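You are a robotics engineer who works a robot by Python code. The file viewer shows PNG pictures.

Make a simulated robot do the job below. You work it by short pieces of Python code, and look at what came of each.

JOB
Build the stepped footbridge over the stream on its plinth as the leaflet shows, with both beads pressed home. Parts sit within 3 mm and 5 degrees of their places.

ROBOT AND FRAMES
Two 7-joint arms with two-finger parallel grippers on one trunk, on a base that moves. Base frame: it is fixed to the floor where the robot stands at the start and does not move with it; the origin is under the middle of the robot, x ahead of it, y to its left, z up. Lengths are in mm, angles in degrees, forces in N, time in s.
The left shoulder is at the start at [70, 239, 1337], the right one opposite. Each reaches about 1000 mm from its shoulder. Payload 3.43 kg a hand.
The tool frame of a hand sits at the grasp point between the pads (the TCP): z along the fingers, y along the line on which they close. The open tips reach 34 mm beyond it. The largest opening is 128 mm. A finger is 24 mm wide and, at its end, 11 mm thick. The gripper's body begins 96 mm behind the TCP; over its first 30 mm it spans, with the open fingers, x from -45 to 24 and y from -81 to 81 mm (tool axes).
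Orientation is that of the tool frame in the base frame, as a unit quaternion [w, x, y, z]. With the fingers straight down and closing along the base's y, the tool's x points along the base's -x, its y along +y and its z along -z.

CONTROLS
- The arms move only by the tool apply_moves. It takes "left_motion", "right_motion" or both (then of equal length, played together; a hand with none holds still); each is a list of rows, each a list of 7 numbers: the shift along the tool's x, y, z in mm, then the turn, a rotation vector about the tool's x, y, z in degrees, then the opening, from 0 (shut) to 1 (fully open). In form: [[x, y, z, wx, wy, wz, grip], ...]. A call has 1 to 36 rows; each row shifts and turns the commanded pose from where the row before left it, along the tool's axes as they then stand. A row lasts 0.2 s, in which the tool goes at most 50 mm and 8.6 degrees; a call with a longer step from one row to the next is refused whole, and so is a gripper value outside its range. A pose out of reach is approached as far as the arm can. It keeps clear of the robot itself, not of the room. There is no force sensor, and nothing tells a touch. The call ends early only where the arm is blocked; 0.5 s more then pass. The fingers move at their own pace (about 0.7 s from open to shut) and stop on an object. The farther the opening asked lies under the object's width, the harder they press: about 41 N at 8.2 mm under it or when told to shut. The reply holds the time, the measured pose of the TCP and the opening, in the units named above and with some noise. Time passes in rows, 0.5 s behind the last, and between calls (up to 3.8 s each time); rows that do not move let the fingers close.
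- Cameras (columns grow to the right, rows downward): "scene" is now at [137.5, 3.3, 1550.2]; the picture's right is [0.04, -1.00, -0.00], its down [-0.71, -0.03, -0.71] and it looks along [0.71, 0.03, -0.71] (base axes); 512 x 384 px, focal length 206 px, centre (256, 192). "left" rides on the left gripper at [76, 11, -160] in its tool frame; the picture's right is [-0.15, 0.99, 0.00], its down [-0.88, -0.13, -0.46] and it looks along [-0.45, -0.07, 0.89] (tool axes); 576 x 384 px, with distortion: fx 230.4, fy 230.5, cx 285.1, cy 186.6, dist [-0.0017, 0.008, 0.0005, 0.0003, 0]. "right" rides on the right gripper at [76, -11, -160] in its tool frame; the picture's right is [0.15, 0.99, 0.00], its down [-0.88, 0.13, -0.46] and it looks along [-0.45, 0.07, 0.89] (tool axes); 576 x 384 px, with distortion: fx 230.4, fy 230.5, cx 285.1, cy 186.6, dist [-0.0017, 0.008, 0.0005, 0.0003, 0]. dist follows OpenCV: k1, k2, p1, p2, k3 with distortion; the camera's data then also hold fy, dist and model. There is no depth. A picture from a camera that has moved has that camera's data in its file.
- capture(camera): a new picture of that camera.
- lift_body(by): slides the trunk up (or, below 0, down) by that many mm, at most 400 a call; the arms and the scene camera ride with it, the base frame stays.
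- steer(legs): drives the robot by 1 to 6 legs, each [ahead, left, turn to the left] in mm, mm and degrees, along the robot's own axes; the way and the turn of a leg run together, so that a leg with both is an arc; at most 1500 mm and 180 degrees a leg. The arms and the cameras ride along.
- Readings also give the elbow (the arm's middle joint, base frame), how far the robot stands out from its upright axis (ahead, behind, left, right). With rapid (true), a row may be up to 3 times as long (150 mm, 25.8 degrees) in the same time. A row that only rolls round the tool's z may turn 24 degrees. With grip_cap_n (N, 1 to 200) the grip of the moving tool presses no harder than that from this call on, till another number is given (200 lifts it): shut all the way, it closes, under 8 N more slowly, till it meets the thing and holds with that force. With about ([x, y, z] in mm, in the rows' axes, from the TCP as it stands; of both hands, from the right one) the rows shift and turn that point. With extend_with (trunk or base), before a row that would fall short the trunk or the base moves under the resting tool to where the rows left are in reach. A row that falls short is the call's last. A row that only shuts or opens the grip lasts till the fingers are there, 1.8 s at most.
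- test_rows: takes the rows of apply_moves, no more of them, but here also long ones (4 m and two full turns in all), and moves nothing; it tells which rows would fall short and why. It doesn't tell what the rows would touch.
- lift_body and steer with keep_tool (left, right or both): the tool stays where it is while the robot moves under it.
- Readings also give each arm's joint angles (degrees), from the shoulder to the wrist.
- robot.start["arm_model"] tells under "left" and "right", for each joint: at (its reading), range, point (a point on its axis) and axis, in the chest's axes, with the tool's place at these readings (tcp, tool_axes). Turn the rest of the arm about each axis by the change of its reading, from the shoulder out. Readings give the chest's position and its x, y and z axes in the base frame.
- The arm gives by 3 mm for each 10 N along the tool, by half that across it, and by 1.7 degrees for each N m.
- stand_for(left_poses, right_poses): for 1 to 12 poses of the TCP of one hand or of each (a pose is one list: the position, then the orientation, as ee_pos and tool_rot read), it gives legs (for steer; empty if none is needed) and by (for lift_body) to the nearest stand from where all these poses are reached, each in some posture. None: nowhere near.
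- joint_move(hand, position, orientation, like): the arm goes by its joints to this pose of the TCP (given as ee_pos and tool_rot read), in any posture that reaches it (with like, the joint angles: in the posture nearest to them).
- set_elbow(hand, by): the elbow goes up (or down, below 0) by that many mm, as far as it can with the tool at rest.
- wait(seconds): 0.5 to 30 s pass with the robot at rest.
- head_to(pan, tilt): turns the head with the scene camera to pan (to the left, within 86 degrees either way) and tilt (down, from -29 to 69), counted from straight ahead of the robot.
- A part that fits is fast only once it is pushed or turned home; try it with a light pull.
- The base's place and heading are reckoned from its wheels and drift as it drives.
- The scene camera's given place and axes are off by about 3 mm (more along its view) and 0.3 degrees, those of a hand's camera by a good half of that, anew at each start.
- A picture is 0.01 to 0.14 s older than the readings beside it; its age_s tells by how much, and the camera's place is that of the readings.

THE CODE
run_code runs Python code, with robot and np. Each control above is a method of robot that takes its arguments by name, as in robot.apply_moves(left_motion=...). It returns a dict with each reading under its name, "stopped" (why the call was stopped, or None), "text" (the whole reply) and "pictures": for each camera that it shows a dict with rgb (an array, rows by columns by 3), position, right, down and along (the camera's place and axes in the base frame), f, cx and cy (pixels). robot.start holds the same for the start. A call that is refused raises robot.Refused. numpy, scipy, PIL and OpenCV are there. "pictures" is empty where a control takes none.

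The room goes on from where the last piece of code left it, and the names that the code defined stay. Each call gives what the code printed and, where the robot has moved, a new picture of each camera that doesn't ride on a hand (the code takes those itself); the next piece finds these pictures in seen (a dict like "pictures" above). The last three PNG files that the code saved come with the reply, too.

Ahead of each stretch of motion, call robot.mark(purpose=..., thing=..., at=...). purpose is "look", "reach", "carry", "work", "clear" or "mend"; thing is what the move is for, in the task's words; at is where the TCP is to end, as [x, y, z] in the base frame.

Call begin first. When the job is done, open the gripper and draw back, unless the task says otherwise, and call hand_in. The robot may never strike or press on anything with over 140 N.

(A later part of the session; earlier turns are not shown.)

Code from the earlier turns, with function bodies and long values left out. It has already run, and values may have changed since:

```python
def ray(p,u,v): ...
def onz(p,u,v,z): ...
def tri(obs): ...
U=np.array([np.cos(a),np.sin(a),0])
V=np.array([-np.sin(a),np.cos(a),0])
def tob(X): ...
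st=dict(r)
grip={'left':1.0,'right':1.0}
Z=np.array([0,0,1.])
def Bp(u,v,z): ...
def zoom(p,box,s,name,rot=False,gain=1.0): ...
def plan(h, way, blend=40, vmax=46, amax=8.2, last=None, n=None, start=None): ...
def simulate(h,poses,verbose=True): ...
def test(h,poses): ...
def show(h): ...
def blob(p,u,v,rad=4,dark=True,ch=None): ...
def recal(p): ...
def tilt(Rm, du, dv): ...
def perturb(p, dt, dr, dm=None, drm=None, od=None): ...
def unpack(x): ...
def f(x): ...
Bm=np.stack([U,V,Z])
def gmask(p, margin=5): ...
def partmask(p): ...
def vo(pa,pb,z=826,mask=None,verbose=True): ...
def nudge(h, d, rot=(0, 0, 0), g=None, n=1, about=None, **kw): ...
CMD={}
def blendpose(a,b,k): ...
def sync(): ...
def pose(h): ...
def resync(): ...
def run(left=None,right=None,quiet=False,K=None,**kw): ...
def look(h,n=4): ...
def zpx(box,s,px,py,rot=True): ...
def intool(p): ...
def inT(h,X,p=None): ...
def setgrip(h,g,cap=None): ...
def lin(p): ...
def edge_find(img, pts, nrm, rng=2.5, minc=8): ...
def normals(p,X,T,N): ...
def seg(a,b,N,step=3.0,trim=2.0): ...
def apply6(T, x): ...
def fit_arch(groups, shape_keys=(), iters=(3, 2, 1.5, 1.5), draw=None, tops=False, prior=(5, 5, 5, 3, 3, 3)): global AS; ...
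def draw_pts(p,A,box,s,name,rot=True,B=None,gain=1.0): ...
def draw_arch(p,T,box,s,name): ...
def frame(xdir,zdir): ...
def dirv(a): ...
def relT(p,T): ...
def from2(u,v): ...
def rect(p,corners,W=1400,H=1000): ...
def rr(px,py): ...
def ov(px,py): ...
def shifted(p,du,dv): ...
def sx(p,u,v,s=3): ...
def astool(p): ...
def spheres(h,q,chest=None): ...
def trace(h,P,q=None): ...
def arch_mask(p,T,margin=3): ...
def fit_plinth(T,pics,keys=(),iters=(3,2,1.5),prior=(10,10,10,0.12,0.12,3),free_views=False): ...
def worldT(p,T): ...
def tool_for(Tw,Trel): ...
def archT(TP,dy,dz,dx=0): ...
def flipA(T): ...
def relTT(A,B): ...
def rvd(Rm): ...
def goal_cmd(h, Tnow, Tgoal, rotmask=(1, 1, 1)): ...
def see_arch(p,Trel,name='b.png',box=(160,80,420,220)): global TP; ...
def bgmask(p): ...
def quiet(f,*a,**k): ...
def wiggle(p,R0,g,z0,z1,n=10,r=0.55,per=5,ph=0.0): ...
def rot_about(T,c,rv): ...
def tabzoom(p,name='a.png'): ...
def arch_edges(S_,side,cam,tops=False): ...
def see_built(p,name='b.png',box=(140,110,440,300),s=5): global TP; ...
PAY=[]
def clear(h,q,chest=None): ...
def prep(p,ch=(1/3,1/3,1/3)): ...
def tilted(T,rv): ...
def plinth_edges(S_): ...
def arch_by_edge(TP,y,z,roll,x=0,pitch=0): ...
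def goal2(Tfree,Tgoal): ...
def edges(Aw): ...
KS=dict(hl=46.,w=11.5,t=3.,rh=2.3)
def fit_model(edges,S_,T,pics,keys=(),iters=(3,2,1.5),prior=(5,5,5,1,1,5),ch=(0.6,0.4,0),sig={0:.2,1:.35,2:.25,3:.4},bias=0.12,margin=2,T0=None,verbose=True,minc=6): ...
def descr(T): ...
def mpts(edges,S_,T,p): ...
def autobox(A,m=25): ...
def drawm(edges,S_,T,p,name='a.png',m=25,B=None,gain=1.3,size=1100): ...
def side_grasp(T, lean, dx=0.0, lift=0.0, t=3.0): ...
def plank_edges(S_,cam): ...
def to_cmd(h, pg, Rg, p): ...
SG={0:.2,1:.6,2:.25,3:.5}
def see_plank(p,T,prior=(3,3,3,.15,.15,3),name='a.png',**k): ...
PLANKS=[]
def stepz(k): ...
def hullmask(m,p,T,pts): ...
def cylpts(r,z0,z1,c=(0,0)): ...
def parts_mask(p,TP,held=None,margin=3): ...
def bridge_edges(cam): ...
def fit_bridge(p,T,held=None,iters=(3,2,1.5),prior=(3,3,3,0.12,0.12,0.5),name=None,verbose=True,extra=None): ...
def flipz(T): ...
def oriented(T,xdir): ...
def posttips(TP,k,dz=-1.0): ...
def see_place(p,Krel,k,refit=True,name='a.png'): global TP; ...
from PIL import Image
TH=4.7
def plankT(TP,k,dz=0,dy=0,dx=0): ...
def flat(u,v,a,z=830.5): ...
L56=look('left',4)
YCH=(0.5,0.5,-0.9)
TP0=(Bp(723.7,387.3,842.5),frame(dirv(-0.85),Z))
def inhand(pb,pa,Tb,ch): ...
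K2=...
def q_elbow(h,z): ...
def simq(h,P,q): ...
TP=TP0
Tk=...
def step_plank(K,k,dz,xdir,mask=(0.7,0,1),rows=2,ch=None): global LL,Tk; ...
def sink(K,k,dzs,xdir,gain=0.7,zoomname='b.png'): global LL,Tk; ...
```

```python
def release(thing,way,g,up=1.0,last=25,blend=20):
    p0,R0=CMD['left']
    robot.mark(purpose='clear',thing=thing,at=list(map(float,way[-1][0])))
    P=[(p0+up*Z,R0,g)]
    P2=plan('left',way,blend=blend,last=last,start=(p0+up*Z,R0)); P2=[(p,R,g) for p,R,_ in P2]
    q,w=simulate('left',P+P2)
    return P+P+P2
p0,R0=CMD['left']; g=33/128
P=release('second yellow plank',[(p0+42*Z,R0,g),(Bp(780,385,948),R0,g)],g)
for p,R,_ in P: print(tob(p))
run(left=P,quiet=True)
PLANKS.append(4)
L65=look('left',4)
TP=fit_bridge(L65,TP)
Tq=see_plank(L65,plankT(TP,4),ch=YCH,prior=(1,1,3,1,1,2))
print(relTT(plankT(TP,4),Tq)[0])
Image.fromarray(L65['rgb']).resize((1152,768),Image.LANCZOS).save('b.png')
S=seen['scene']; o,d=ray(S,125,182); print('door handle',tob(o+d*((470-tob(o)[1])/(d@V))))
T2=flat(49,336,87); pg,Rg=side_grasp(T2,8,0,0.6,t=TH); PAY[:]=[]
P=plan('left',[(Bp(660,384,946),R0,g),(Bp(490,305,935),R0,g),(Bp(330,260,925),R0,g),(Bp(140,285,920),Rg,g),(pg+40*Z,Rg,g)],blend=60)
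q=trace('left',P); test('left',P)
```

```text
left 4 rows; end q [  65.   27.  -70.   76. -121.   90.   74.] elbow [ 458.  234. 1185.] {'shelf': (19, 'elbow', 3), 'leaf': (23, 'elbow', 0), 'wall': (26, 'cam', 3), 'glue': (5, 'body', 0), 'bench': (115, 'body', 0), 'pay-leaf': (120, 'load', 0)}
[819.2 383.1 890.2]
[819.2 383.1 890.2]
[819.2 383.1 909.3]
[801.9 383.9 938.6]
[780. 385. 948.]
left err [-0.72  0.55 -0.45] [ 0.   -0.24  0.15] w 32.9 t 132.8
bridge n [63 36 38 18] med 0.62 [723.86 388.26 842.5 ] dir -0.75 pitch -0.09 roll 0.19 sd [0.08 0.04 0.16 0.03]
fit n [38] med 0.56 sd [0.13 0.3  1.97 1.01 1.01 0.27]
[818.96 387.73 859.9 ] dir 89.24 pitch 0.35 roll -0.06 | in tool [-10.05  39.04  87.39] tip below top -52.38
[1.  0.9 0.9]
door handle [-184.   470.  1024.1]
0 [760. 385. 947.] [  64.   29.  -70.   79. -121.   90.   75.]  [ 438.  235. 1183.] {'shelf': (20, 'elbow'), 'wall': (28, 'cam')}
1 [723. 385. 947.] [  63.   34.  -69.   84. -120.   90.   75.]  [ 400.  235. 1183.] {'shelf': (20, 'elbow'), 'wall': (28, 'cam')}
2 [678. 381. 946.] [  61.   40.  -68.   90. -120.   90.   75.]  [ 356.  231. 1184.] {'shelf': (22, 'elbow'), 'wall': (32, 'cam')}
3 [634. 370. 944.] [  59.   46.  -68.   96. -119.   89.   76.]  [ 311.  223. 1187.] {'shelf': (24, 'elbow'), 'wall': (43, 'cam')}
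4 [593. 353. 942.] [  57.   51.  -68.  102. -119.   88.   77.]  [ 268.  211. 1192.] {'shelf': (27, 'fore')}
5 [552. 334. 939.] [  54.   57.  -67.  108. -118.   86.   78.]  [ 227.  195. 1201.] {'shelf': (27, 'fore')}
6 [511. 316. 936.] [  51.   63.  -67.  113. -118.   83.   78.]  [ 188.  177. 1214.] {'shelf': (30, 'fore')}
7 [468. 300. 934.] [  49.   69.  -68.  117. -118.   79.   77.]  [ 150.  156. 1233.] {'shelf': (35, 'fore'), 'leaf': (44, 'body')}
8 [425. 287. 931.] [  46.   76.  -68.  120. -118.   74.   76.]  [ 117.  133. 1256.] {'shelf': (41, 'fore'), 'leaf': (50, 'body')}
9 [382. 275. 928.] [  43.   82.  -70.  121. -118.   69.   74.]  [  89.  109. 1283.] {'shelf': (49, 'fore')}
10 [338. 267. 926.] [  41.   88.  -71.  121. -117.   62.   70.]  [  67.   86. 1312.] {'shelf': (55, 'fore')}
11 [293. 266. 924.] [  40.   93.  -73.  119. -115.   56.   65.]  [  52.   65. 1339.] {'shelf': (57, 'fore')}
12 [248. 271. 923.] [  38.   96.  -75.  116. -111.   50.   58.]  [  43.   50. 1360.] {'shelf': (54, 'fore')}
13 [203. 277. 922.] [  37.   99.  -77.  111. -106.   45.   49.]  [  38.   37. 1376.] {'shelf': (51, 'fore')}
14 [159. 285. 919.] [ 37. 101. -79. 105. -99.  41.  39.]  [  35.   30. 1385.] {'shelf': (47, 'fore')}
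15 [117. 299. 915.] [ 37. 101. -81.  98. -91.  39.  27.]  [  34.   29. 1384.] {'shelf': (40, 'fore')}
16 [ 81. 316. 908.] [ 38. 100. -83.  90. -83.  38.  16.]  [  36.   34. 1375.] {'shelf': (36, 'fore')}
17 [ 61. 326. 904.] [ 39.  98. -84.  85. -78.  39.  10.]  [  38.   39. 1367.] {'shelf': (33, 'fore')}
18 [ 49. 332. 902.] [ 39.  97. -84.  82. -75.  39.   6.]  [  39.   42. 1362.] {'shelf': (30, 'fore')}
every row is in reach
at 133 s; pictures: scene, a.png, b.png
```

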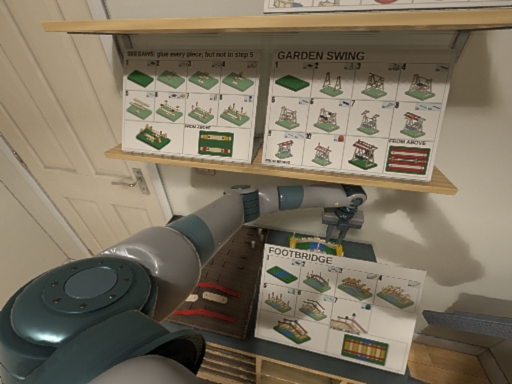

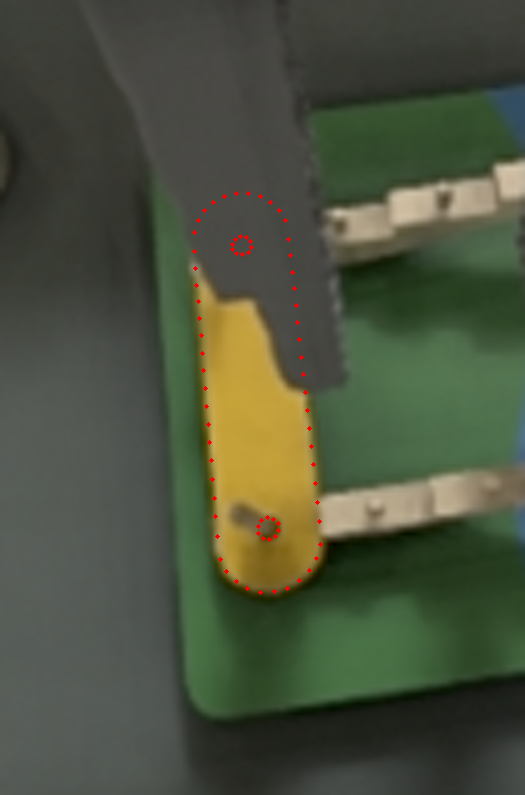

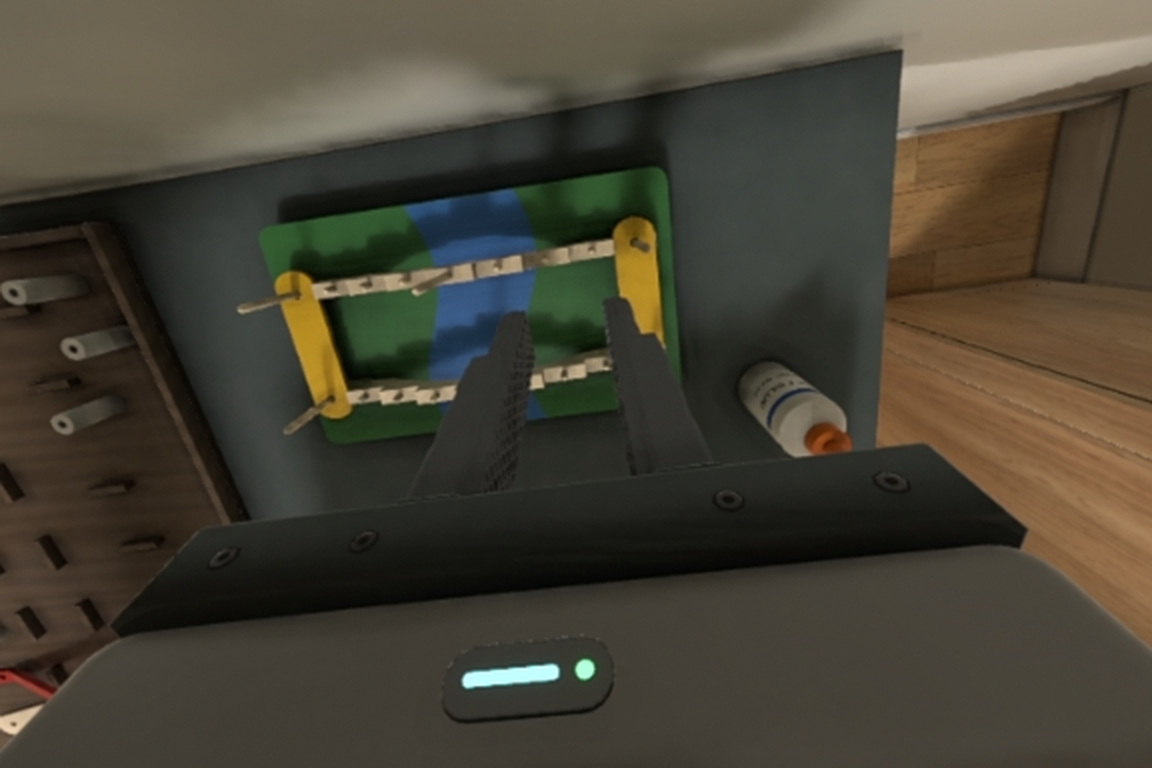

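```python
for z in(920,940): print(tob(onz(L65,420,222,z)))
P=plan('left',[(Bp(625,383,948),R0,g),(Bp(490,305,935),R0,g),(Bp(330,260,925),R0,g),(Bp(140,285,920),Rg,g),(pg+40*Z,Rg,g)],blend=50)
q,w=simulate('left',P)
robot.mark(purpose='reach',thing='third yellow plank',at=list(map(float,pg)))
run(left=P+[P[-1]])
L66=look('left',4)
T2=see_plank(L66,T2,prior=(6,6,3,.15,.15,5),ch=YCH,iters=(6,3,2,1.5))
Image.fromarray(L66['rgb']).resize((1152,768),Image.LANCZOS).save('b.png')
```

```text
[898.8 317.2 920. ]
[888.  329.4 940. ]
left 19 rows; end q [ 39.  97. -84.  82. -75.  39.   6.] elbow [  39.   42. 1362.] {'shelf': (20, 'elbow', 0), 'leaf': (45, 'body', 7), 'wall': (28, 'cam', 0), 'glue': (78, 'body', 0), 'bench': (125, 'body', 18)}
left err [0.43 1.68 0.89] [-0.03 -0.21 -0.02] w 32.9 t 137.9
left tcp [ 49.1 333.4 902.3] tips [ 49.4 338.1 868.6] w 32.9 q [ 33.  98. -79.  82. -74.  39.   6.] elbow [  39.   45. 1362.] {'shelf': (29, 'fore'), 'leaf': (390, 'upper'), 'wall': (78, 'cam'), 'glue': (712, 'upper'), 'bench': (124, 'body')}
fit n [76] med 0.47 sd [0.1  0.04 0.37 0.15 0.15 0.09]
[ 50.06 338.62 831.07] dir 86.87 pitch 0.03 roll 0.00 | in tool [-5.36  0.31 71.51] tip below top -36.23
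at 138 s; pictures: scene, a.png, b.png
```

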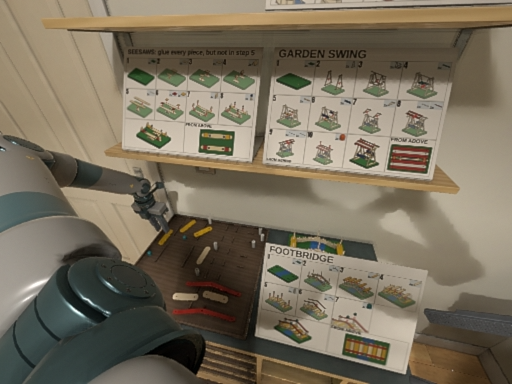

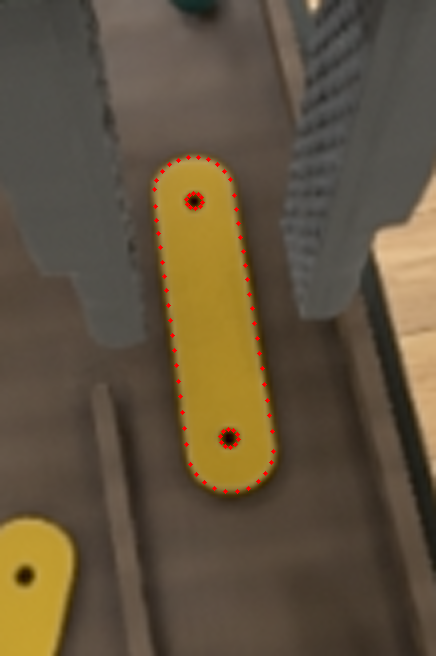

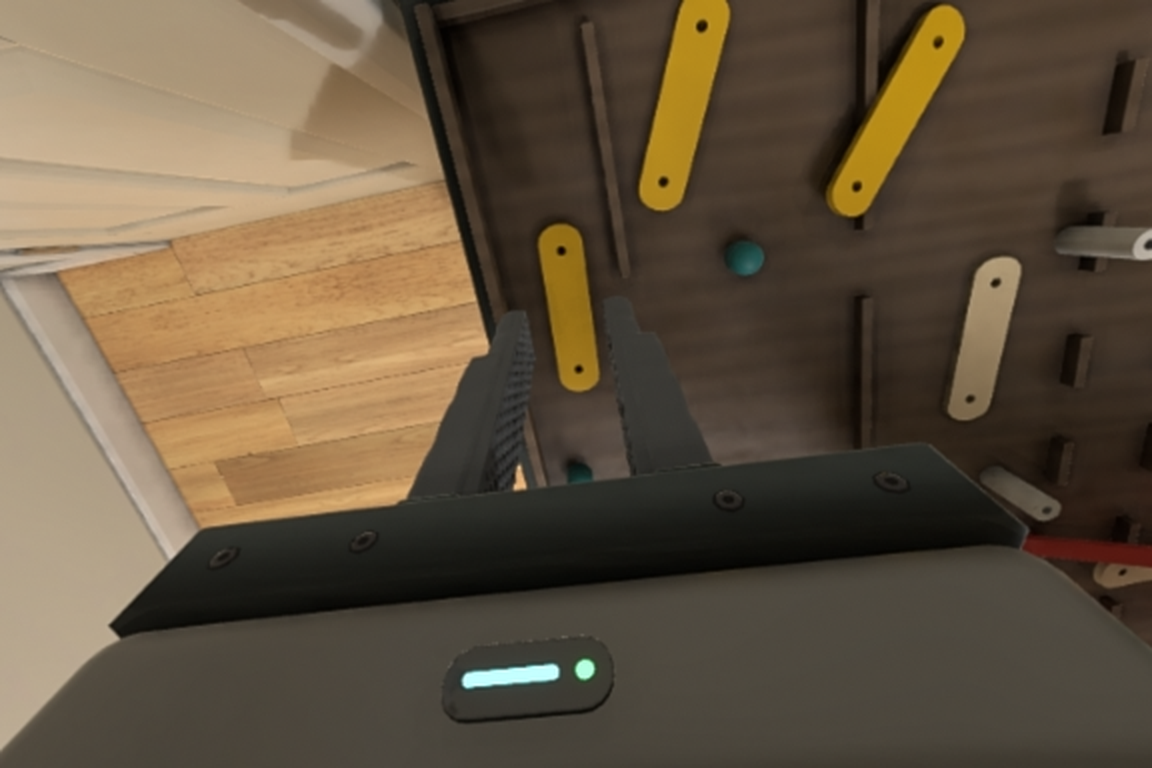

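```python
print('rib end',tob(onz(L66,310.5,137.5,834)),tob(onz(L66,315,137.5,834)))
h1=tri([blob(L56,208.3,99.3,3),blob(L66,428.3,93.2,3)]); h2=tri([blob(L56,152.3,53.7,3),blob(L66,469,21,3)])
print(tob(h1[0]),h1[1],tob(h2[0]),h2[1],np.linalg.norm(h1[0]-h2[0]))
T4=((h1[0]+h2[0])/2,frame(h2[0]-h1[0],np.cross(h2[0]-h1[0],np.cross(Z,h2[0]-h1[0]))))
T4=fit_model(plank_edges,KS,T4,[L56,L66],(),prior=(3,3,3,8,5,3),sig=SG,margin=1,ch=YCH); print(descr(T4))
drawm(plank_edges,KS,T4,L66,'b.png',m=40,size=800)
pg,Rg=side_grasp(T2,8,0,0.6,t=TH)
pc,Rc=to_cmd('left',pg,Rg,L66)
P=plan('left',[(pc+20*Z,Rc,29/128),(pc,Rc,29/128)],last=5,blend=5)
run(left=P+[P[-1]],quiet=True,K=0)
L67=look('left',4)
T2=see_plank(L67,T2,prior=(3,3,3,.15,.15,3),ch=YCH)
```

```text
rib end [ 79.7 352.6 834. ] [ 84.2 351.7 834. ]
[191.7 371.8 839.6] [0.8, 0.8] [229.2 423.2 832. ] [0.8, 0.8] 64.04315160663222
fit n [76, 70] med 0.58 sd [0.1  0.03 0.1  0.52 0.16 0.08]
[210.23 397.31 836.  ] dir 53.90 pitch -6.84 roll 9.05
left err [ 1.05  1.47 -0.19] [-0.21  0.1   0.  ] w 29.0 t 139.2
fit n [76] med 0.71 sd [0.1  0.04 0.35 0.15 0.24 0.08]
[ 50.07 338.88 830.55] dir 86.80 pitch 0.18 roll 0.02 | in tool [-1.2  -0.73 31.34] tip below top 4.07
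at 139 s; pictures: scene, b.png, a.png
```

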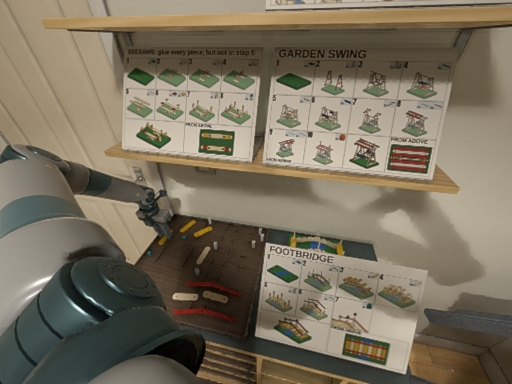

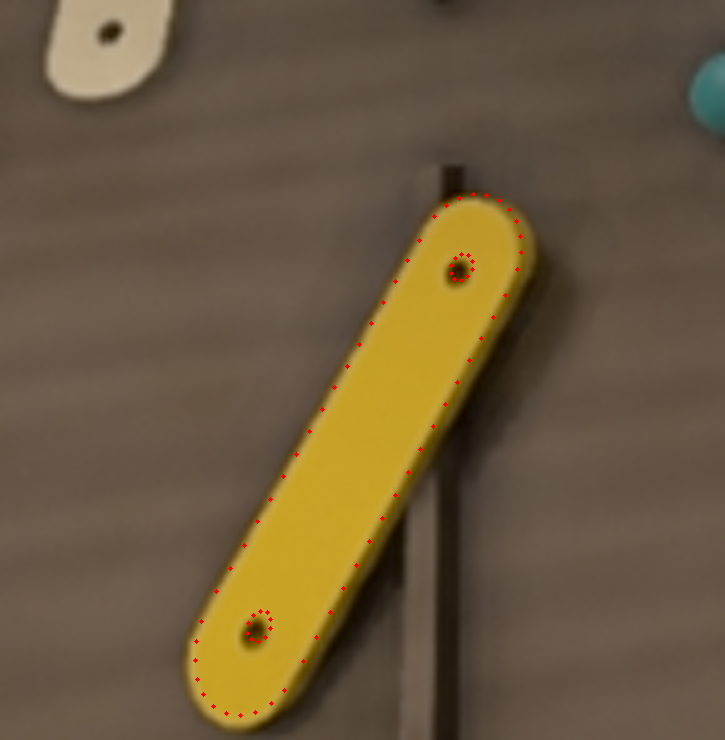

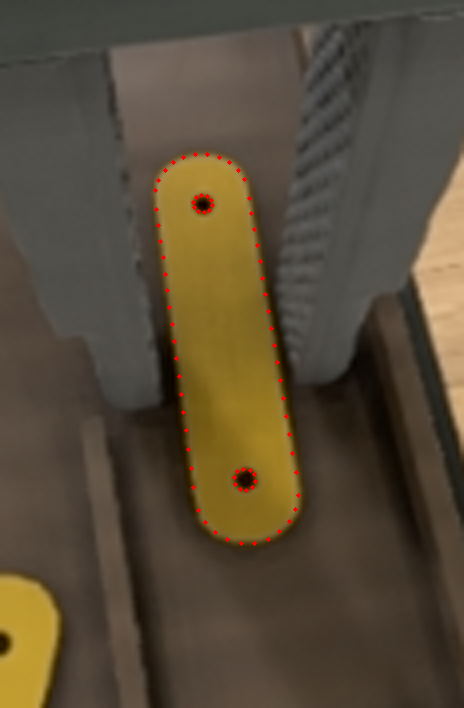

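```python
setgrip('left',0.1,cap=25)
L68=look('left',4)
def inhand(pb,pa,Tb,ch):
    Kb=relT(pb,Tb); T=worldT(pa,Kb)
    T=fit_model(plank_edges,KS,T,[pa],(),prior=(1,2,0.7,.2,.2,2),sig=SG,margin=1,ch=ch,iters=(3,2,1.5),minc=4)
    K=relT(pa,T); print('K',K[0].round(2),'moved',(K[0]-Kb[0]).round(2),rvd(K[1]@Kb[1].T).round(2)); drawm(plank_edges,KS,T,pa,'c.png',m=40,size=800)
    PAY[:]=[K[0]+K[1]@np.array([s*45,0,0]) for s in(-1,1)]
    return K
K3=inhand(L67,L68,T2,YCH)
assert 19<st['left_width']<23
pt,Rt_=tool_for(oriented(plankT(TP0,2,dz=15),V),K3); print(tob(pt))
p0,R0=CMD['left']
way=[(p0+45*Z,R0,None),(Bp(150,285,925),R0,None),(Bp(340,262,930),Rt_,None),(Bp(490,292,938),Rt_,None),(Bp(771,292,940),Rt_,None),(pt+12*Z-15*V,Rt_,None),(pt,Rt_,None)]
P=plan('left',way,blend=40,last=8)
q=trace('left',P); simq('left',[(pt-15*Z,Rt_,.1)],q)
```

```text
left err [ 1.05  1.08 -0.02] [-0.36  0.06  0.08] w 20.8 t 140.0
fit n [53] med 1.0 sd [0.09 0.06 0.36 0.2  0.23 0.11]
K [-0.9  0.1 30.5] moved [ 0.3  0.8 -0.8] [ 0.1  0.1 -0.3]
[771.6 383.2 920.6]
0 [ 50. 334. 881.] [ 31.  96. -79.  80. -74.  37.   6.]  [  42.   52. 1348.] {'shelf': (41, 'fore')}
1 [ 70. 324. 908.] [ 32.  99. -77.  87. -79.  38.  13.]  [  36.   40. 1371.] {'shelf': (32, 'fore')}
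2 [109. 305. 918.] [ 31. 101. -75.  96. -88.  38.  25.]  [  34.   34. 1385.] {'shelf': (35, 'fore')}
3 [150. 289. 924.] [ 31. 102. -74. 104. -96.  40.  36.]  [  34.   32. 1389.] {'shelf': (42, 'fore')}
4 [193. 280. 926.] [  32.  100.  -72.  110. -103.   44.   46.]  [  36.   37. 1380.] {'shelf': (47, 'fore')}
5 [237. 274. 927.] [  33.   97.  -70.  115. -108.   50.   55.]  [  40.   48. 1363.] {'shelf': (49, 'fore')}
6 [282. 269. 928.] [  35.   94.  -68.  118. -112.   56.   62.]  [  48.   62. 1341.] {'shelf': (52, 'fore')}
7 [326. 265. 930.] [  37.   89.  -66.  121. -115.   63.   68.]  [  60.   80. 1314.] {'shelf': (54, 'fore')}
8 [370. 268. 932.] [  39.   83.  -65.  122. -116.   69.   72.]  [  79.  101. 1283.] {'shelf': (52, 'fore')}
9 [414. 277. 934.] [  42.   77.  -64.  121. -117.   76.   75.]  [ 106.  125. 1253.] {'shelf': (47, 'wrist'), 'leaf': (54, 'body')}
10 [458. 285. 936.] [  45.   71.  -64.  119. -118.   81.   77.]  [ 138.  147. 1227.] {'shelf': (42, 'wrist'), 'leaf': (33, 'body')}
11 [502. 291. 938.] [  48.   64.  -64.  117. -118.   85.   79.]  [ 175.  168. 1205.] {'shelf': (40, 'wrist'), 'leaf': (37, 'body'), 'pay-leaf': (52, 'load')}
12 [546. 292. 938.] [  50.   58.  -65.  115. -119.   89.   82.]  [ 214.  186. 1187.] {'shelf': (39, 'wrist'), 'leaf': (38, 'body'), 'pay-leaf': (36, 'load')}
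13 [591. 292. 939.] [  52.   52.  -66.  112. -120.   92.   84.]  [ 255.  200. 1172.] {'shelf': (39, 'wrist'), 'leaf': (38, 'body'), 'pay-leaf': (36, 'load')}
14 [636. 292. 939.] [  54.   46.  -66.  109. -121.   94.   85.]  [ 298.  211. 1162.] {'shelf': (39, 'wrist'), 'leaf': (38, 'body'), 'pay-leaf': (36, 'load')}
15 [680. 292. 939.] [  56.   40.  -67.  105. -122.   95.   87.]  [ 342.  219. 1155.] {'shelf': (38, 'wrist'), 'leaf': (38, 'body'), 'pay-leaf': (36, 'load')}
16 [725. 292. 940.] [  58.   35.  -68.  100. -123.   96.   87.]  [ 387.  222. 1151.] {'shelf': (38, 'wrist'), 'leaf': (38, 'body'), 'pay-leaf': (36, 'load')}
17 [765. 307. 939.] [  60.   29.  -69.   92. -123.   96.   85.]  [ 428.  224. 1153.] {'shelf': (38, 'wrist'), 'leaf': (50, 'fore'), 'pay-leaf': (50, 'load')}
18 [771. 343. 934.] [  62.   28.  -69.   84. -123.   93.   79.]  [ 441.  226. 1160.] {'shelf': (43, 'wrist'), 'glue': (58, 'body')}
19 [772. 365. 930.] [  62.   27.  -68.   79. -123.   91.   76.]  [ 447.  227. 1163.] {'shelf': (41, 'elbow'), 'wall': (45, 'cam'), 'glue': (55, 'body')}
20 [772. 377. 925.] [  62.   27.  -68.   76. -123.   90.   74.]  [ 451.  227. 1164.] {'shelf': (41, 'elbow'), 'leaf': (59, 'elbow'), 'wall': (33, 'cam'), 'glue': (51, 'body')}
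21 [772. 383. 921.] [  62.   26.  -69.   75. -123.   89.   73.]  [ 454.  227. 1163.] {'shelf': (41, 'elbow'), 'leaf': (56, 'elbow'), 'wall': (27, 'cam'), 'glue': (47, 'body')}
[  62.   26.  -69.   73. -124.   88.   72.] [ 455.  224. 1157.] {'shelf': (49, 'elbow', 0), 'leaf': (50, 'elbow', 0), 'wall': (27, 'cam', 0), 'glue': (37, 'body', 0), 'bench': (127, 'body', 0), 'pay-leaf': (121, 'load', 0)}
at 140 s; pictures: scene, c.png
```

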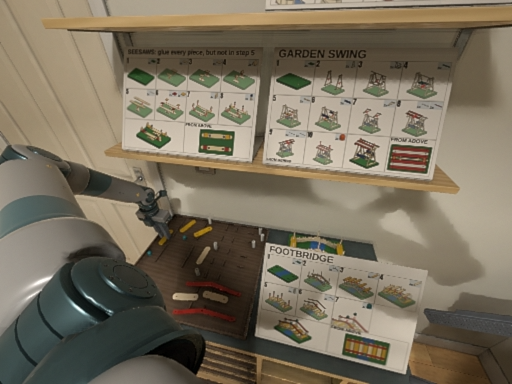

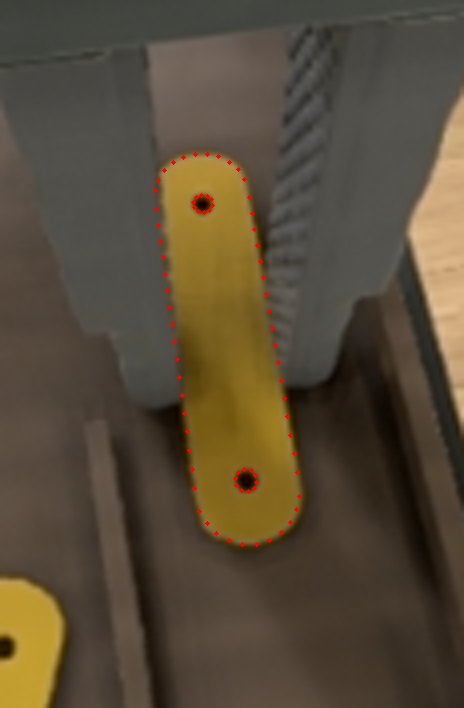

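```python
robot.mark(purpose='carry',thing='third yellow plank',at=list(map(float,pt-15*Z)))
c=Bp(770,298,939)
Pa=plan('left',way[:4]+[(Bp(745,290,940),Rt_,None),(c,Rt_,None)],blend=40,last=18)
Pb=plan('left',[(pt+14*Z-20*V,Rt_,None),(pt,Rt_,None)],blend=20,last=8,start=(c,Rt_))
P=Pa+Pb; simulate('left',P)
run(left=P+[P[-1]])
L69=look('left',5)
TP=TP0
Tk=see_place(L69,K3,2)
```

```text
left 24 rows; end q [  63.   26.  -69.   74. -123.   89.   72.] elbow [ 455.  227. 1164.] {'shelf': (31, 'fore', 1), 'leaf': (34, 'body', 10), 'wall': (26, 'cam', 23), 'glue': (47, 'body', 23), 'bench': (103, 'body', 0), 'pay-leaf': (35, 'load', 15)}
left err [ 1.16 -0.68 -1.49] [ 0.12 -0.16 -0.02] w 20.8 t 146.1
left tcp [772.3 382.8 919.7] tips [772.4 387.3 886. ] w 20.8 q [  61.   26.  -66.   76. -124.   90.   72.] elbow [ 455.  225. 1158.] {'shelf': (48, 'elbow'), 'leaf': (51, 'elbow'), 'wall': (29, 'cam'), 'glue': (48, 'body'), 'bench': (143, 'body'), 'pay-leaf': (122, 'load')}
bridge n [65 25 33 26] med 0.65 [724.28 387.81 842.21] dir -0.72 pitch 0.11 roll 0.32 sd [0.08 0.04 0.15 0.03]
in hand [ 0.01  0.13 -0.19] [-0.02 -0.16  0.17] | holes off the tips [ 0.71 -1.04  6.1 ] [ 1.07 -0.99  5.7 ]
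at 146 s; pictures: scene, a.png
```

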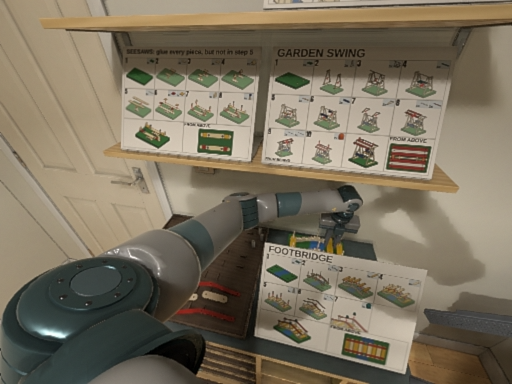

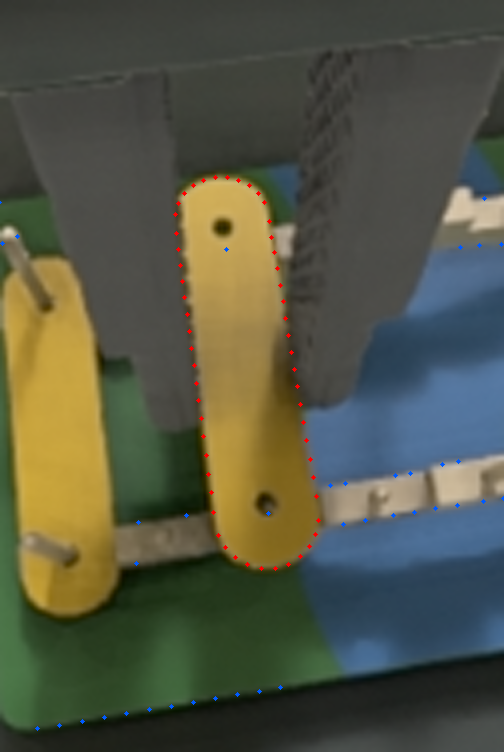

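```python
L70=step_plank(K3,2,9.2,V)
```

```text
left err [-1.45 -2.   -0.24] [-0.2  -0.05 -0.39] w 20.8 t 146.9
bridge n [66 26 28 25] med 0.75 [723.34 387.15 843.02] dir -0.75 pitch 0.06 roll 0.31 sd [0.08 0.04 0.14 0.03]
in hand [-0.05  0.14 -0.04] [-0.03 -0.04  0.21] | holes off the tips [-1.18 -1.29  0.76] [-0.75 -1.24  0.51]
at 147 s; pictures: scene, a.png
```

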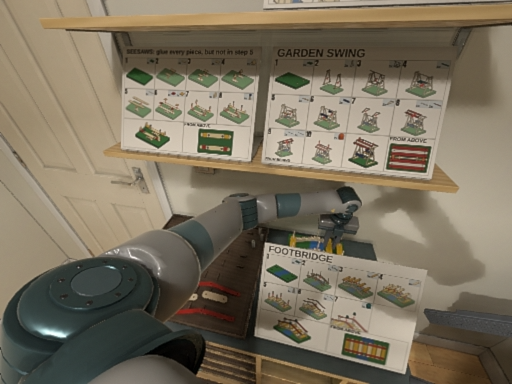

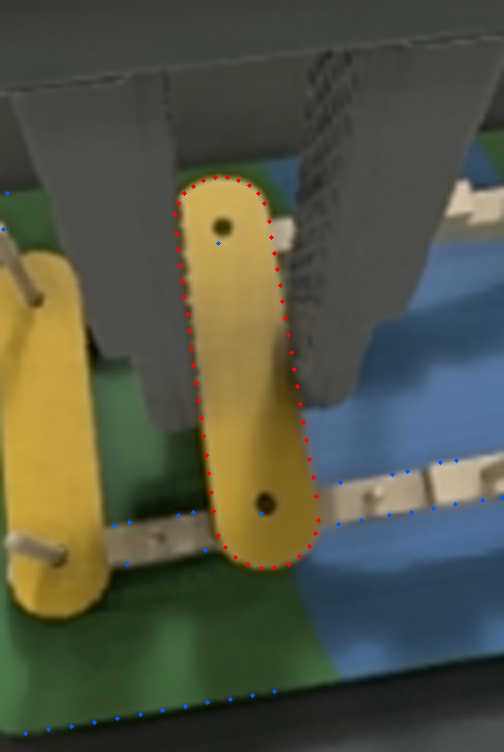

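```python
L71=step_plank(K3,2,8.7,V,mask=(0,0,0.7))
```

```text
left err [-0.09 -0.98 -1.36] [-0.36  0.11 -0.09] w 20.8 t 147.5
bridge n [66 25 27 26] med 0.58 [724.3  387.82 842.36] dir -0.67 pitch -0.01 roll 0.19 sd [0.07 0.04 0.13 0.03]
in hand [-0.06  0.12 -0.06] [-0.03 -0.02  0.22] | holes off the tips [0.29 0.06 0.43] [0.18 0.11 0.17]
at 148 s; pictures: scene, a.png
```

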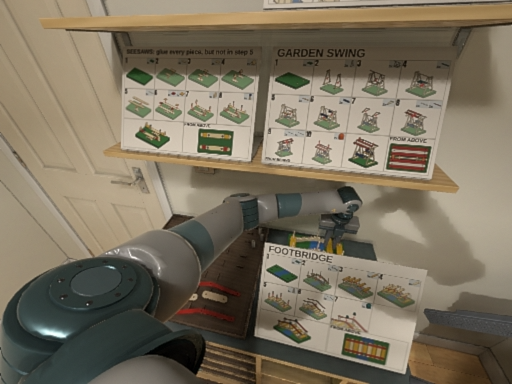

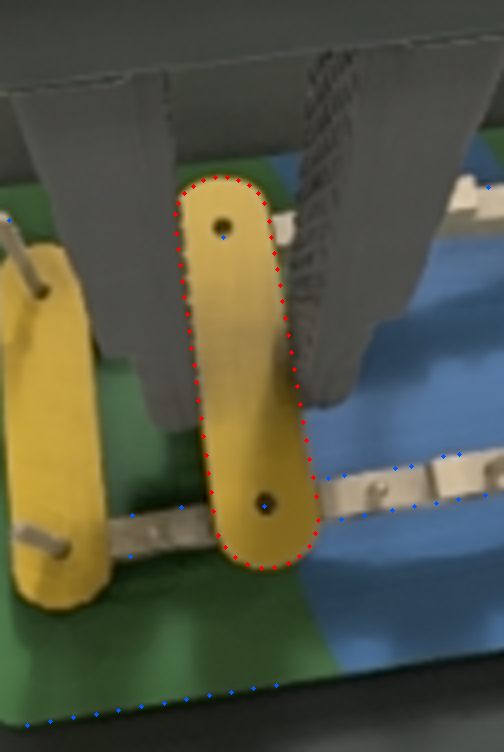

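```python
L72=sink(K3,2,[7.3,5.8,4,2,0.3,0.3],V,gain=0.5)
```

```text
left err [-0.2  -0.76  0.14] [-0.27  0.09 -0.03] w 20.8 t 148.9
bridge n [66 25 31 28] med 0.62 [724.24 387.54 842.65] dir -0.66 pitch 0.03 roll 0.24 sd [0.07 0.04 0.13 0.03]
in hand [-0.04  0.17 -0.03] [-0.03 -0.01  0.25] | holes off the tips [ 0.19  0.59 -6.42] [ 0.07  0.64 -6.64]
at 149 s; pictures: scene, a.png, b.png
```

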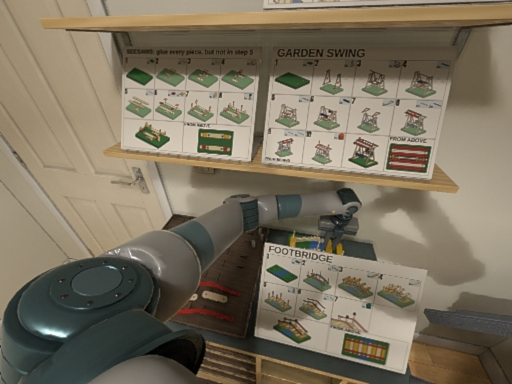

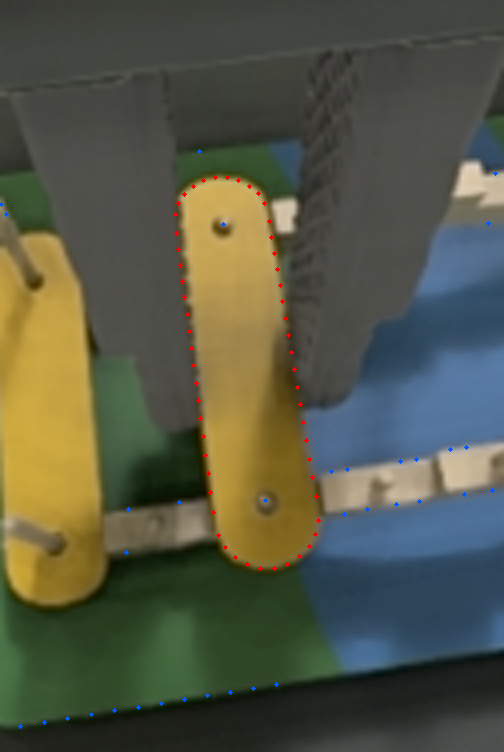

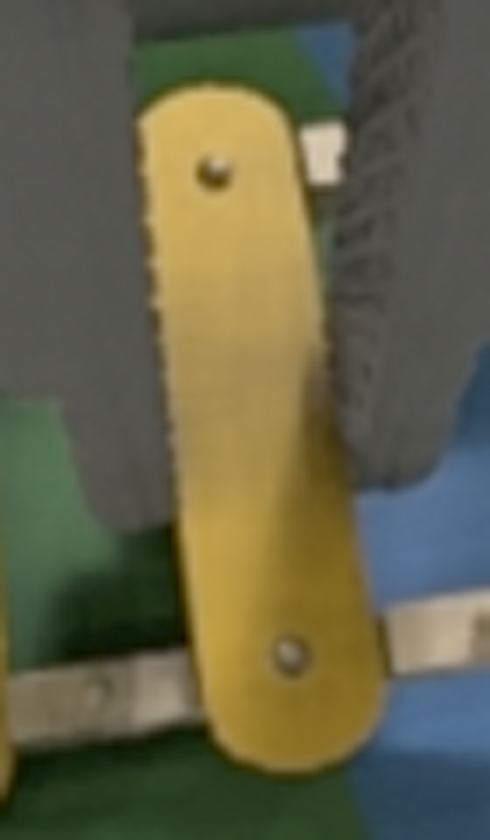

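```python
p0,R0=CMD['left']; g=30/128
P=release('third yellow plank',[(p0+22*Z,R0,g),(Bp(745,385,944),R0,g)],g,up=0)
for p,R,_ in P: print(tob(p))
run(left=P,quiet=True)
PLANKS.append(2); PAY[:]=[]
L73=look('left',4)
TP=fit_bridge(L73,TP)
Tq=see_plank(L73,plankT(TP,2),ch=YCH,prior=(1,1,3,1,1,2))
print(relTT(plankT(TP,2),Tq)[0])
Image.fromarray(L73['rgb']).resize((1152,768),Image.LANCZOS).save('b.png')
pg,Rg=side_grasp(T4,14,0,0.6,t=TH); print(tob(pg),Bm@Rg[:,2])
ph=pg+40*T4[1][:,2]
P=plan('left',[(Bp(625,383,946),R0,g),(Bp(480,330,930),R0,g),(Bp(300,340,922),Rg,g),(ph+10*Z,Rg,g),(ph,Rg,g)],blend=40)
q=trace('left',P); simq('left',[(pg,Rg,g)],q)
```

```text
left 4 rows; end q [  62.   30.  -65.   81. -123.   93.   73.] elbow [ 427.  230. 1166.] {'shelf': (32, 'wrist', 3), 'leaf': (45, 'elbow', 0), 'wall': (27, 'cam', 2), 'glue': (38, 'body', 0), 'bench': (130, 'body', 0), 'pay-leaf': (122, 'load', 0)}
[772.3 384.9 907. ]
[772.3 384.9 907. ]
[772.2 384.9 919.1]
[758.2 385.  936.8]
[745. 385. 944.]
left err [ 0.66  0.94 -0.53] [-0.2   0.06 -0.16] w 29.8 t 150.7
bridge n [58 26 27 11] med 0.51 [724.01 389.06 842.94] dir -0.77 pitch -0.03 roll 0.20 sd [0.09 0.04 0.15 0.03]
fit n [36] med 0.63 sd [0.1  0.16 1.26 1.   0.98 0.29]
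[771.71 388.76 876.43] dir 89.75 pitch 0.20 roll -0.04 | in tool [-5.82 26.13 66.81] tip below top -31.79
[0.7 0.3 0.8]
[213.5 393.3 867.8] [-0.   0.2 -1. ]
0 [726. 385. 944.] [  61.   33.  -65.   83. -122.   93.   74.]  [ 407.  230. 1166.] {'shelf': (31, 'wrist'), 'wall': (28, 'cam')}
1 [689. 384. 945.] [  60.   37.  -64.   88. -121.   93.   73.]  [ 371.  228. 1167.] {'shelf': (30, 'wrist'), 'wall': (28, 'cam')}
2 [645. 382. 945.] [  58.   43.  -63.   93. -120.   92.   73.]  [ 328.  223. 1171.] {'shelf': (30, 'wrist'), 'wall': (30, 'cam')}
3 [601. 374. 943.] [  56.   49.  -63.   98. -119.   91.   73.]  [ 286.  212. 1176.] {'shelf': (32, 'wrist'), 'wall': (39, 'cam')}
4 [560. 359. 939.] [  53.   54.  -62.  103. -118.   89.   73.]  [ 244.  198. 1183.] {'shelf': (35, 'fore'), 'wall': (53, 'cam')}
5 [519. 344. 934.] [  50.   60.  -62.  108. -118.   86.   73.]  [ 204.  181. 1194.] {'shelf': (34, 'fore')}
6 [476. 333. 930.] [  47.   66.  -62.  111. -117.   82.   70.]  [ 167.  163. 1211.] {'shelf': (33, 'fore')}
7 [434. 333. 928.] [  45.   71.  -63.  112. -117.   78.   61.]  [ 139.  146. 1230.] {'shelf': (31, 'fore')}
8 [397. 335. 926.] [  44.   76.  -64.  112. -116.   75.   50.]  [ 117.  131. 1249.] {'shelf': (29, 'fore')}
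9 [359. 337. 925.] [  43.   80.  -65.  111. -116.   71.   40.]  [  98.  116. 1268.] {'shelf': (28, 'fore')}
10 [320. 340. 923.] [  41.   84.  -66.  110. -115.   66.   29.]  [  82.  101. 1287.] {'shelf': (27, 'fore')}
11 [279. 355. 921.] [  40.   86.  -67.  106. -112.   61.   19.]  [  72.   90. 1301.] {'shelf': (22, 'fore')}
12 [246. 377. 918.] [  40.   87.  -67.  100. -109.   59.   12.]  [  70.   88. 1304.] {'shelf': (14, 'fore')}
13 [227. 389. 916.] [  40.   87.  -67.   96. -107.   57.    7.]  [  71.   89. 1303.] {'shelf': (10, 'fore'), 'wall': (57, 'cam')}
14 [221. 393. 907.] [  40.   86.  -67.   94. -106.   56.    6.]  [  72.   90. 1299.] {'shelf': (14, 'fore'), 'wall': (53, 'cam')}
[  37.   84.  -69.   90. -107.   52.    6.] [  79.   96. 1282.] {'shelf': (35, 'fore', 0), 'leaf': (276, 'body', 0), 'wall': (53, 'cam', 0), 'glue': (575, 'cam', 0), 'bench': (80, 'body', 0)}
at 151 s; pictures: scene, a.png, b.png
```

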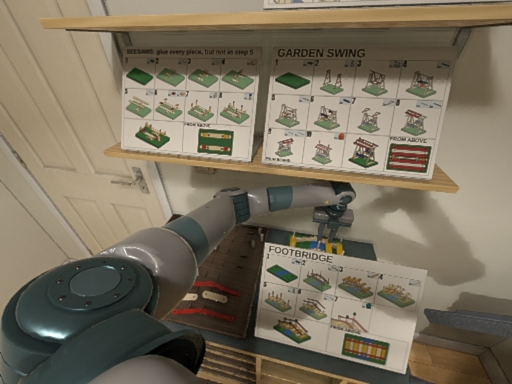

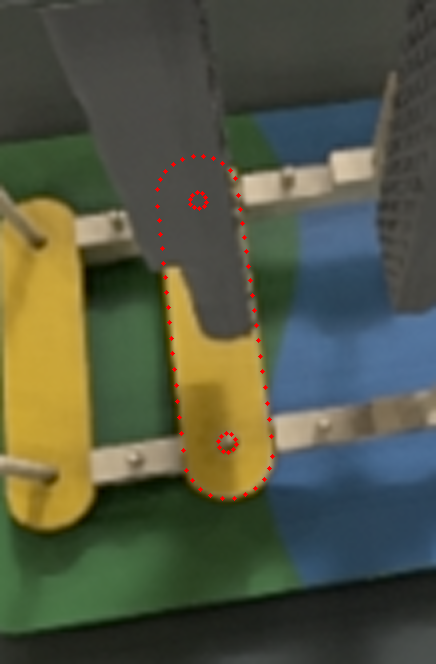

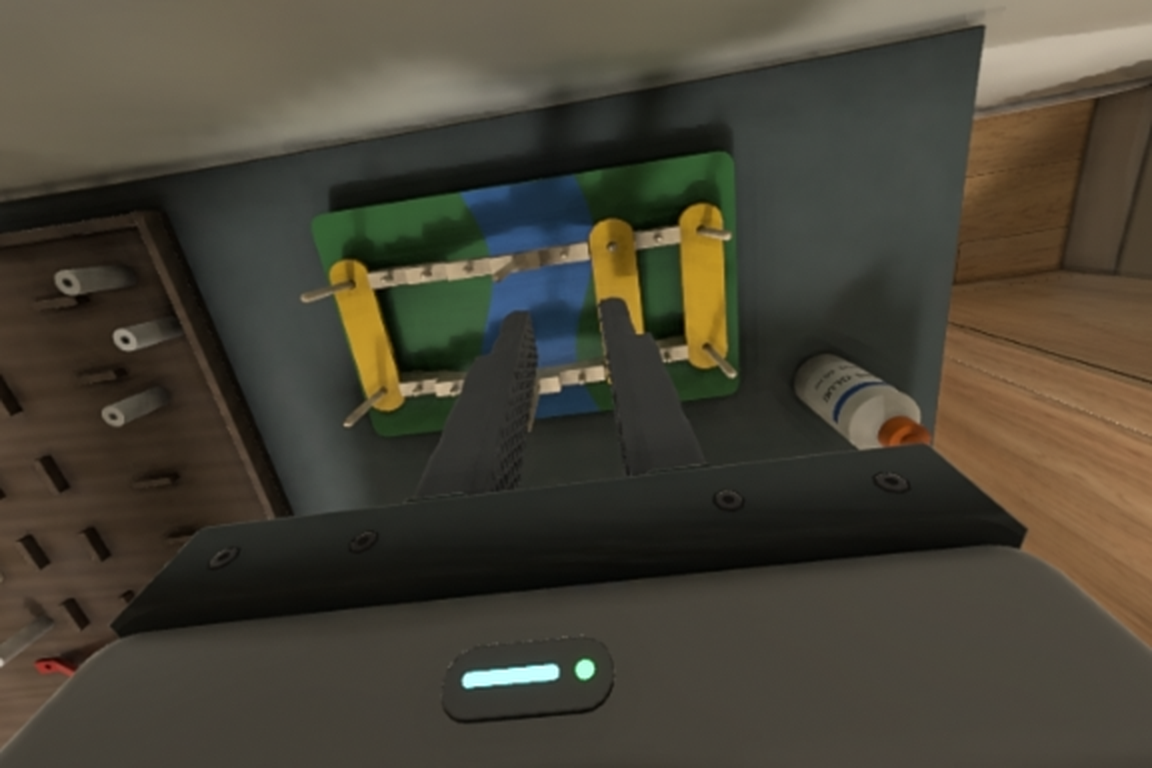

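```python
pg,Rg=side_grasp(T4,18,0,0.6,t=TH); print(tob(pg),Bm@Rg[:,2])
ph=pg+24*T4[1][:,2]
P=plan('left',[(Bp(625,383,946),R0,g),(Bp(480,330,928),R0,g),(Bp(300,345,914),Rg,g),(ph+8*Z-5*V+5*U,Rg,g),(ph,Rg,g)],blend=40)
q=trace('left',P); simq('left',[(pg,Rg,g)],q)
```

```text
[213.3 392.9 868. ] [-0.   0.2 -1. ]
0 [726. 385. 944.] [  61.   33.  -65.   83. -122.   93.   74.]  [ 407.  230. 1166.] {'shelf': (31, 'wrist'), 'wall': (28, 'cam')}
1 [689. 384. 945.] [  60.   37.  -64.   88. -121.   93.   73.]  [ 371.  228. 1167.] {'shelf': (30, 'wrist'), 'wall': (28, 'cam')}
2 [645. 382. 945.] [  58.   43.  -63.   93. -120.   92.   73.]  [ 328.  223. 1171.] {'shelf': (30, 'wrist'), 'wall': (30, 'cam')}
3 [601. 374. 943.] [  56.   49.  -63.   98. -119.   91.   73.]  [ 286.  212. 1176.] {'shelf': (32, 'wrist'), 'wall': (39, 'cam')}
4 [560. 359. 938.] [  53.   54.  -62.  103. -119.   89.   73.]  [ 244.  198. 1182.] {'shelf': (35, 'fore'), 'wall': (53, 'cam')}
5 [519. 344. 933.] [  50.   60.  -62.  108. -118.   86.   73.]  [ 204.  181. 1193.] {'shelf': (35, 'fore')}
6 [476. 333. 928.] [  47.   66.  -62.  111. -118.   82.   70.]  [ 167.  162. 1210.] {'shelf': (35, 'fore')}
7 [435. 334. 924.] [  45.   71.  -63.  112. -118.   77.   61.]  [ 138.  145. 1229.] {'shelf': (34, 'fore')}
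8 [397. 337. 922.] [  43.   76.  -64.  112. -118.   72.   51.]  [ 115.  129. 1249.] {'shelf': (33, 'fore')}
9 [360. 340. 919.] [  42.   80.  -65.  112. -118.   67.   41.]  [  95.  113. 1269.] {'shelf': (34, 'fore')}
10 [322. 344. 916.] [  40.   84.  -67.  110. -118.   61.   31.]  [  79.   97. 1289.] {'shelf': (36, 'fore')}
11 [280. 357. 910.] [  38.   87.  -68.  106. -115.   55.   21.]  [  69.   86. 1304.] {'shelf': (33, 'fore')}
12 [246. 375. 903.] [  38.   88.  -69.  100. -111.   51.   14.]  [  67.   83. 1307.] {'shelf': (28, 'fore')}
13 [227. 386. 899.] [  37.   88.  -69.   96. -108.   49.    9.]  [  67.   83. 1306.] {'shelf': (26, 'fore')}
14 [218. 393. 892.] [  37.   87.  -69.   94. -107.   48.    7.]  [  68.   85. 1302.] {'shelf': (28, 'fore')}
[  36.   86.  -70.   91. -108.   45.    7.] [  73.   90. 1291.] {'shelf': (40, 'fore', 0), 'leaf': (278, 'body', 0), 'wall': (64, 'cam', 0), 'glue': (582, 'cam', 0), 'bench': (76, 'body', 0)}
at 151 s; pictures: none, as the robot has not moved
```

```python
robot.mark(purpose='reach',thing='fourth yellow plank',at=list(map(float,pg)))
run(left=P+[P[-1]])
L74=look('left',5)
T4b=see_plank(L74,T4,prior=(4,4,3,1.0,.7,4),ch=YCH,iters=(5,3,2,1.5))
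Image.fromarray(L74['rgb']).resize((1152,768),Image.LANCZOS).save('b.png')
```

```text
left err [-1.36  1.11  2.15] [-0.13  0.09  0.24] w 29.8 t 154.4
left tcp [217.2 393.6 892.8] tips [216.9 401.9 859.8] w 29.8 q [  34.   87.  -65.   94. -108.   49.    7.] elbow [  69.   89. 1302.] {'shelf': (28, 'fore'), 'leaf': (277, 'body'), 'wall': (61, 'cam'), 'glue': (582, 'cam'), 'bench': (100, 'body')}
fit n [76] med 0.61 sd [0.12 0.04 0.39 0.97 0.65 0.09]
[210.38 397.48 838.86] dir 53.91 pitch -7.00 roll 9.07 | in tool [-11.43   1.64  54.04] tip below top -18.89
at 154 s; pictures: scene, a.png, b.png
```

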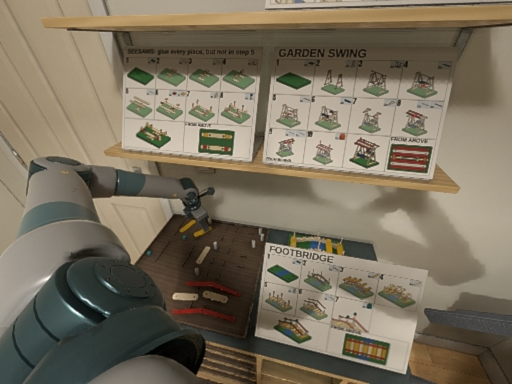

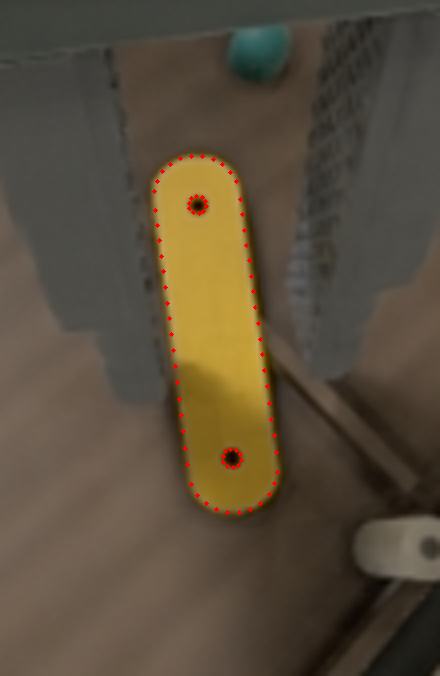

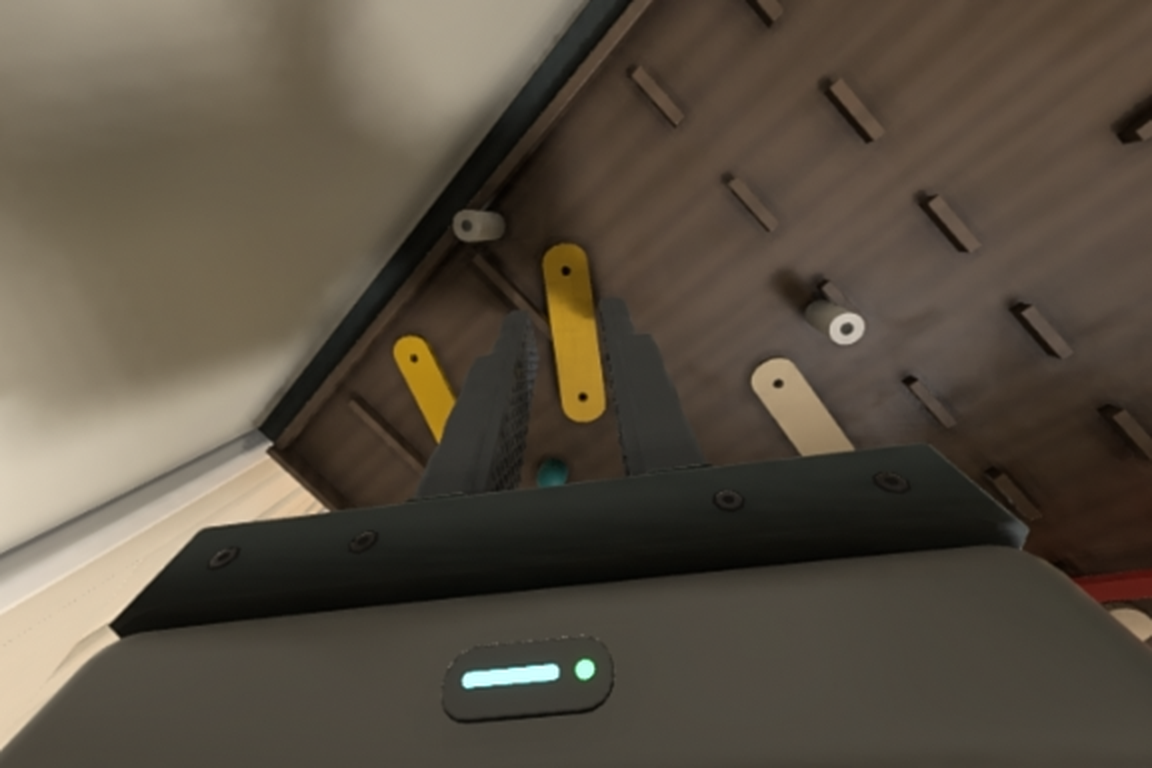

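```python
pg,Rg=side_grasp(T4b,18,0,-0.2,t=TH)
pc,Rc=to_cmd('left',pg,Rg,L74)
P=plan('left',[(pc+12*T4b[1][:,2],Rc,g),(pc,Rc,g)],last=4,blend=5)
run(left=P+[P[-1]],quiet=True,K=0)
L75=look('left',5)
T4c=see_plank(L75,T4b,prior=(3,3,4,.5,.4,3),ch=YCH,iters=(4,3,2,1.5))
```

```text
left err [ 0.48 -0.58 -0.46] [-0.12 -0.02 -0.19] w 29.8 t 156.3
fit n [73] med 0.75 sd [0.1  0.04 0.33 0.52 0.44 0.09]
[211.17 397.62 838.69] dir 53.82 pitch -6.81 roll 9.20 | in tool [-3.36 -1.12 30.52] tip below top 5.96
at 156 s; pictures: scene, a.png
```

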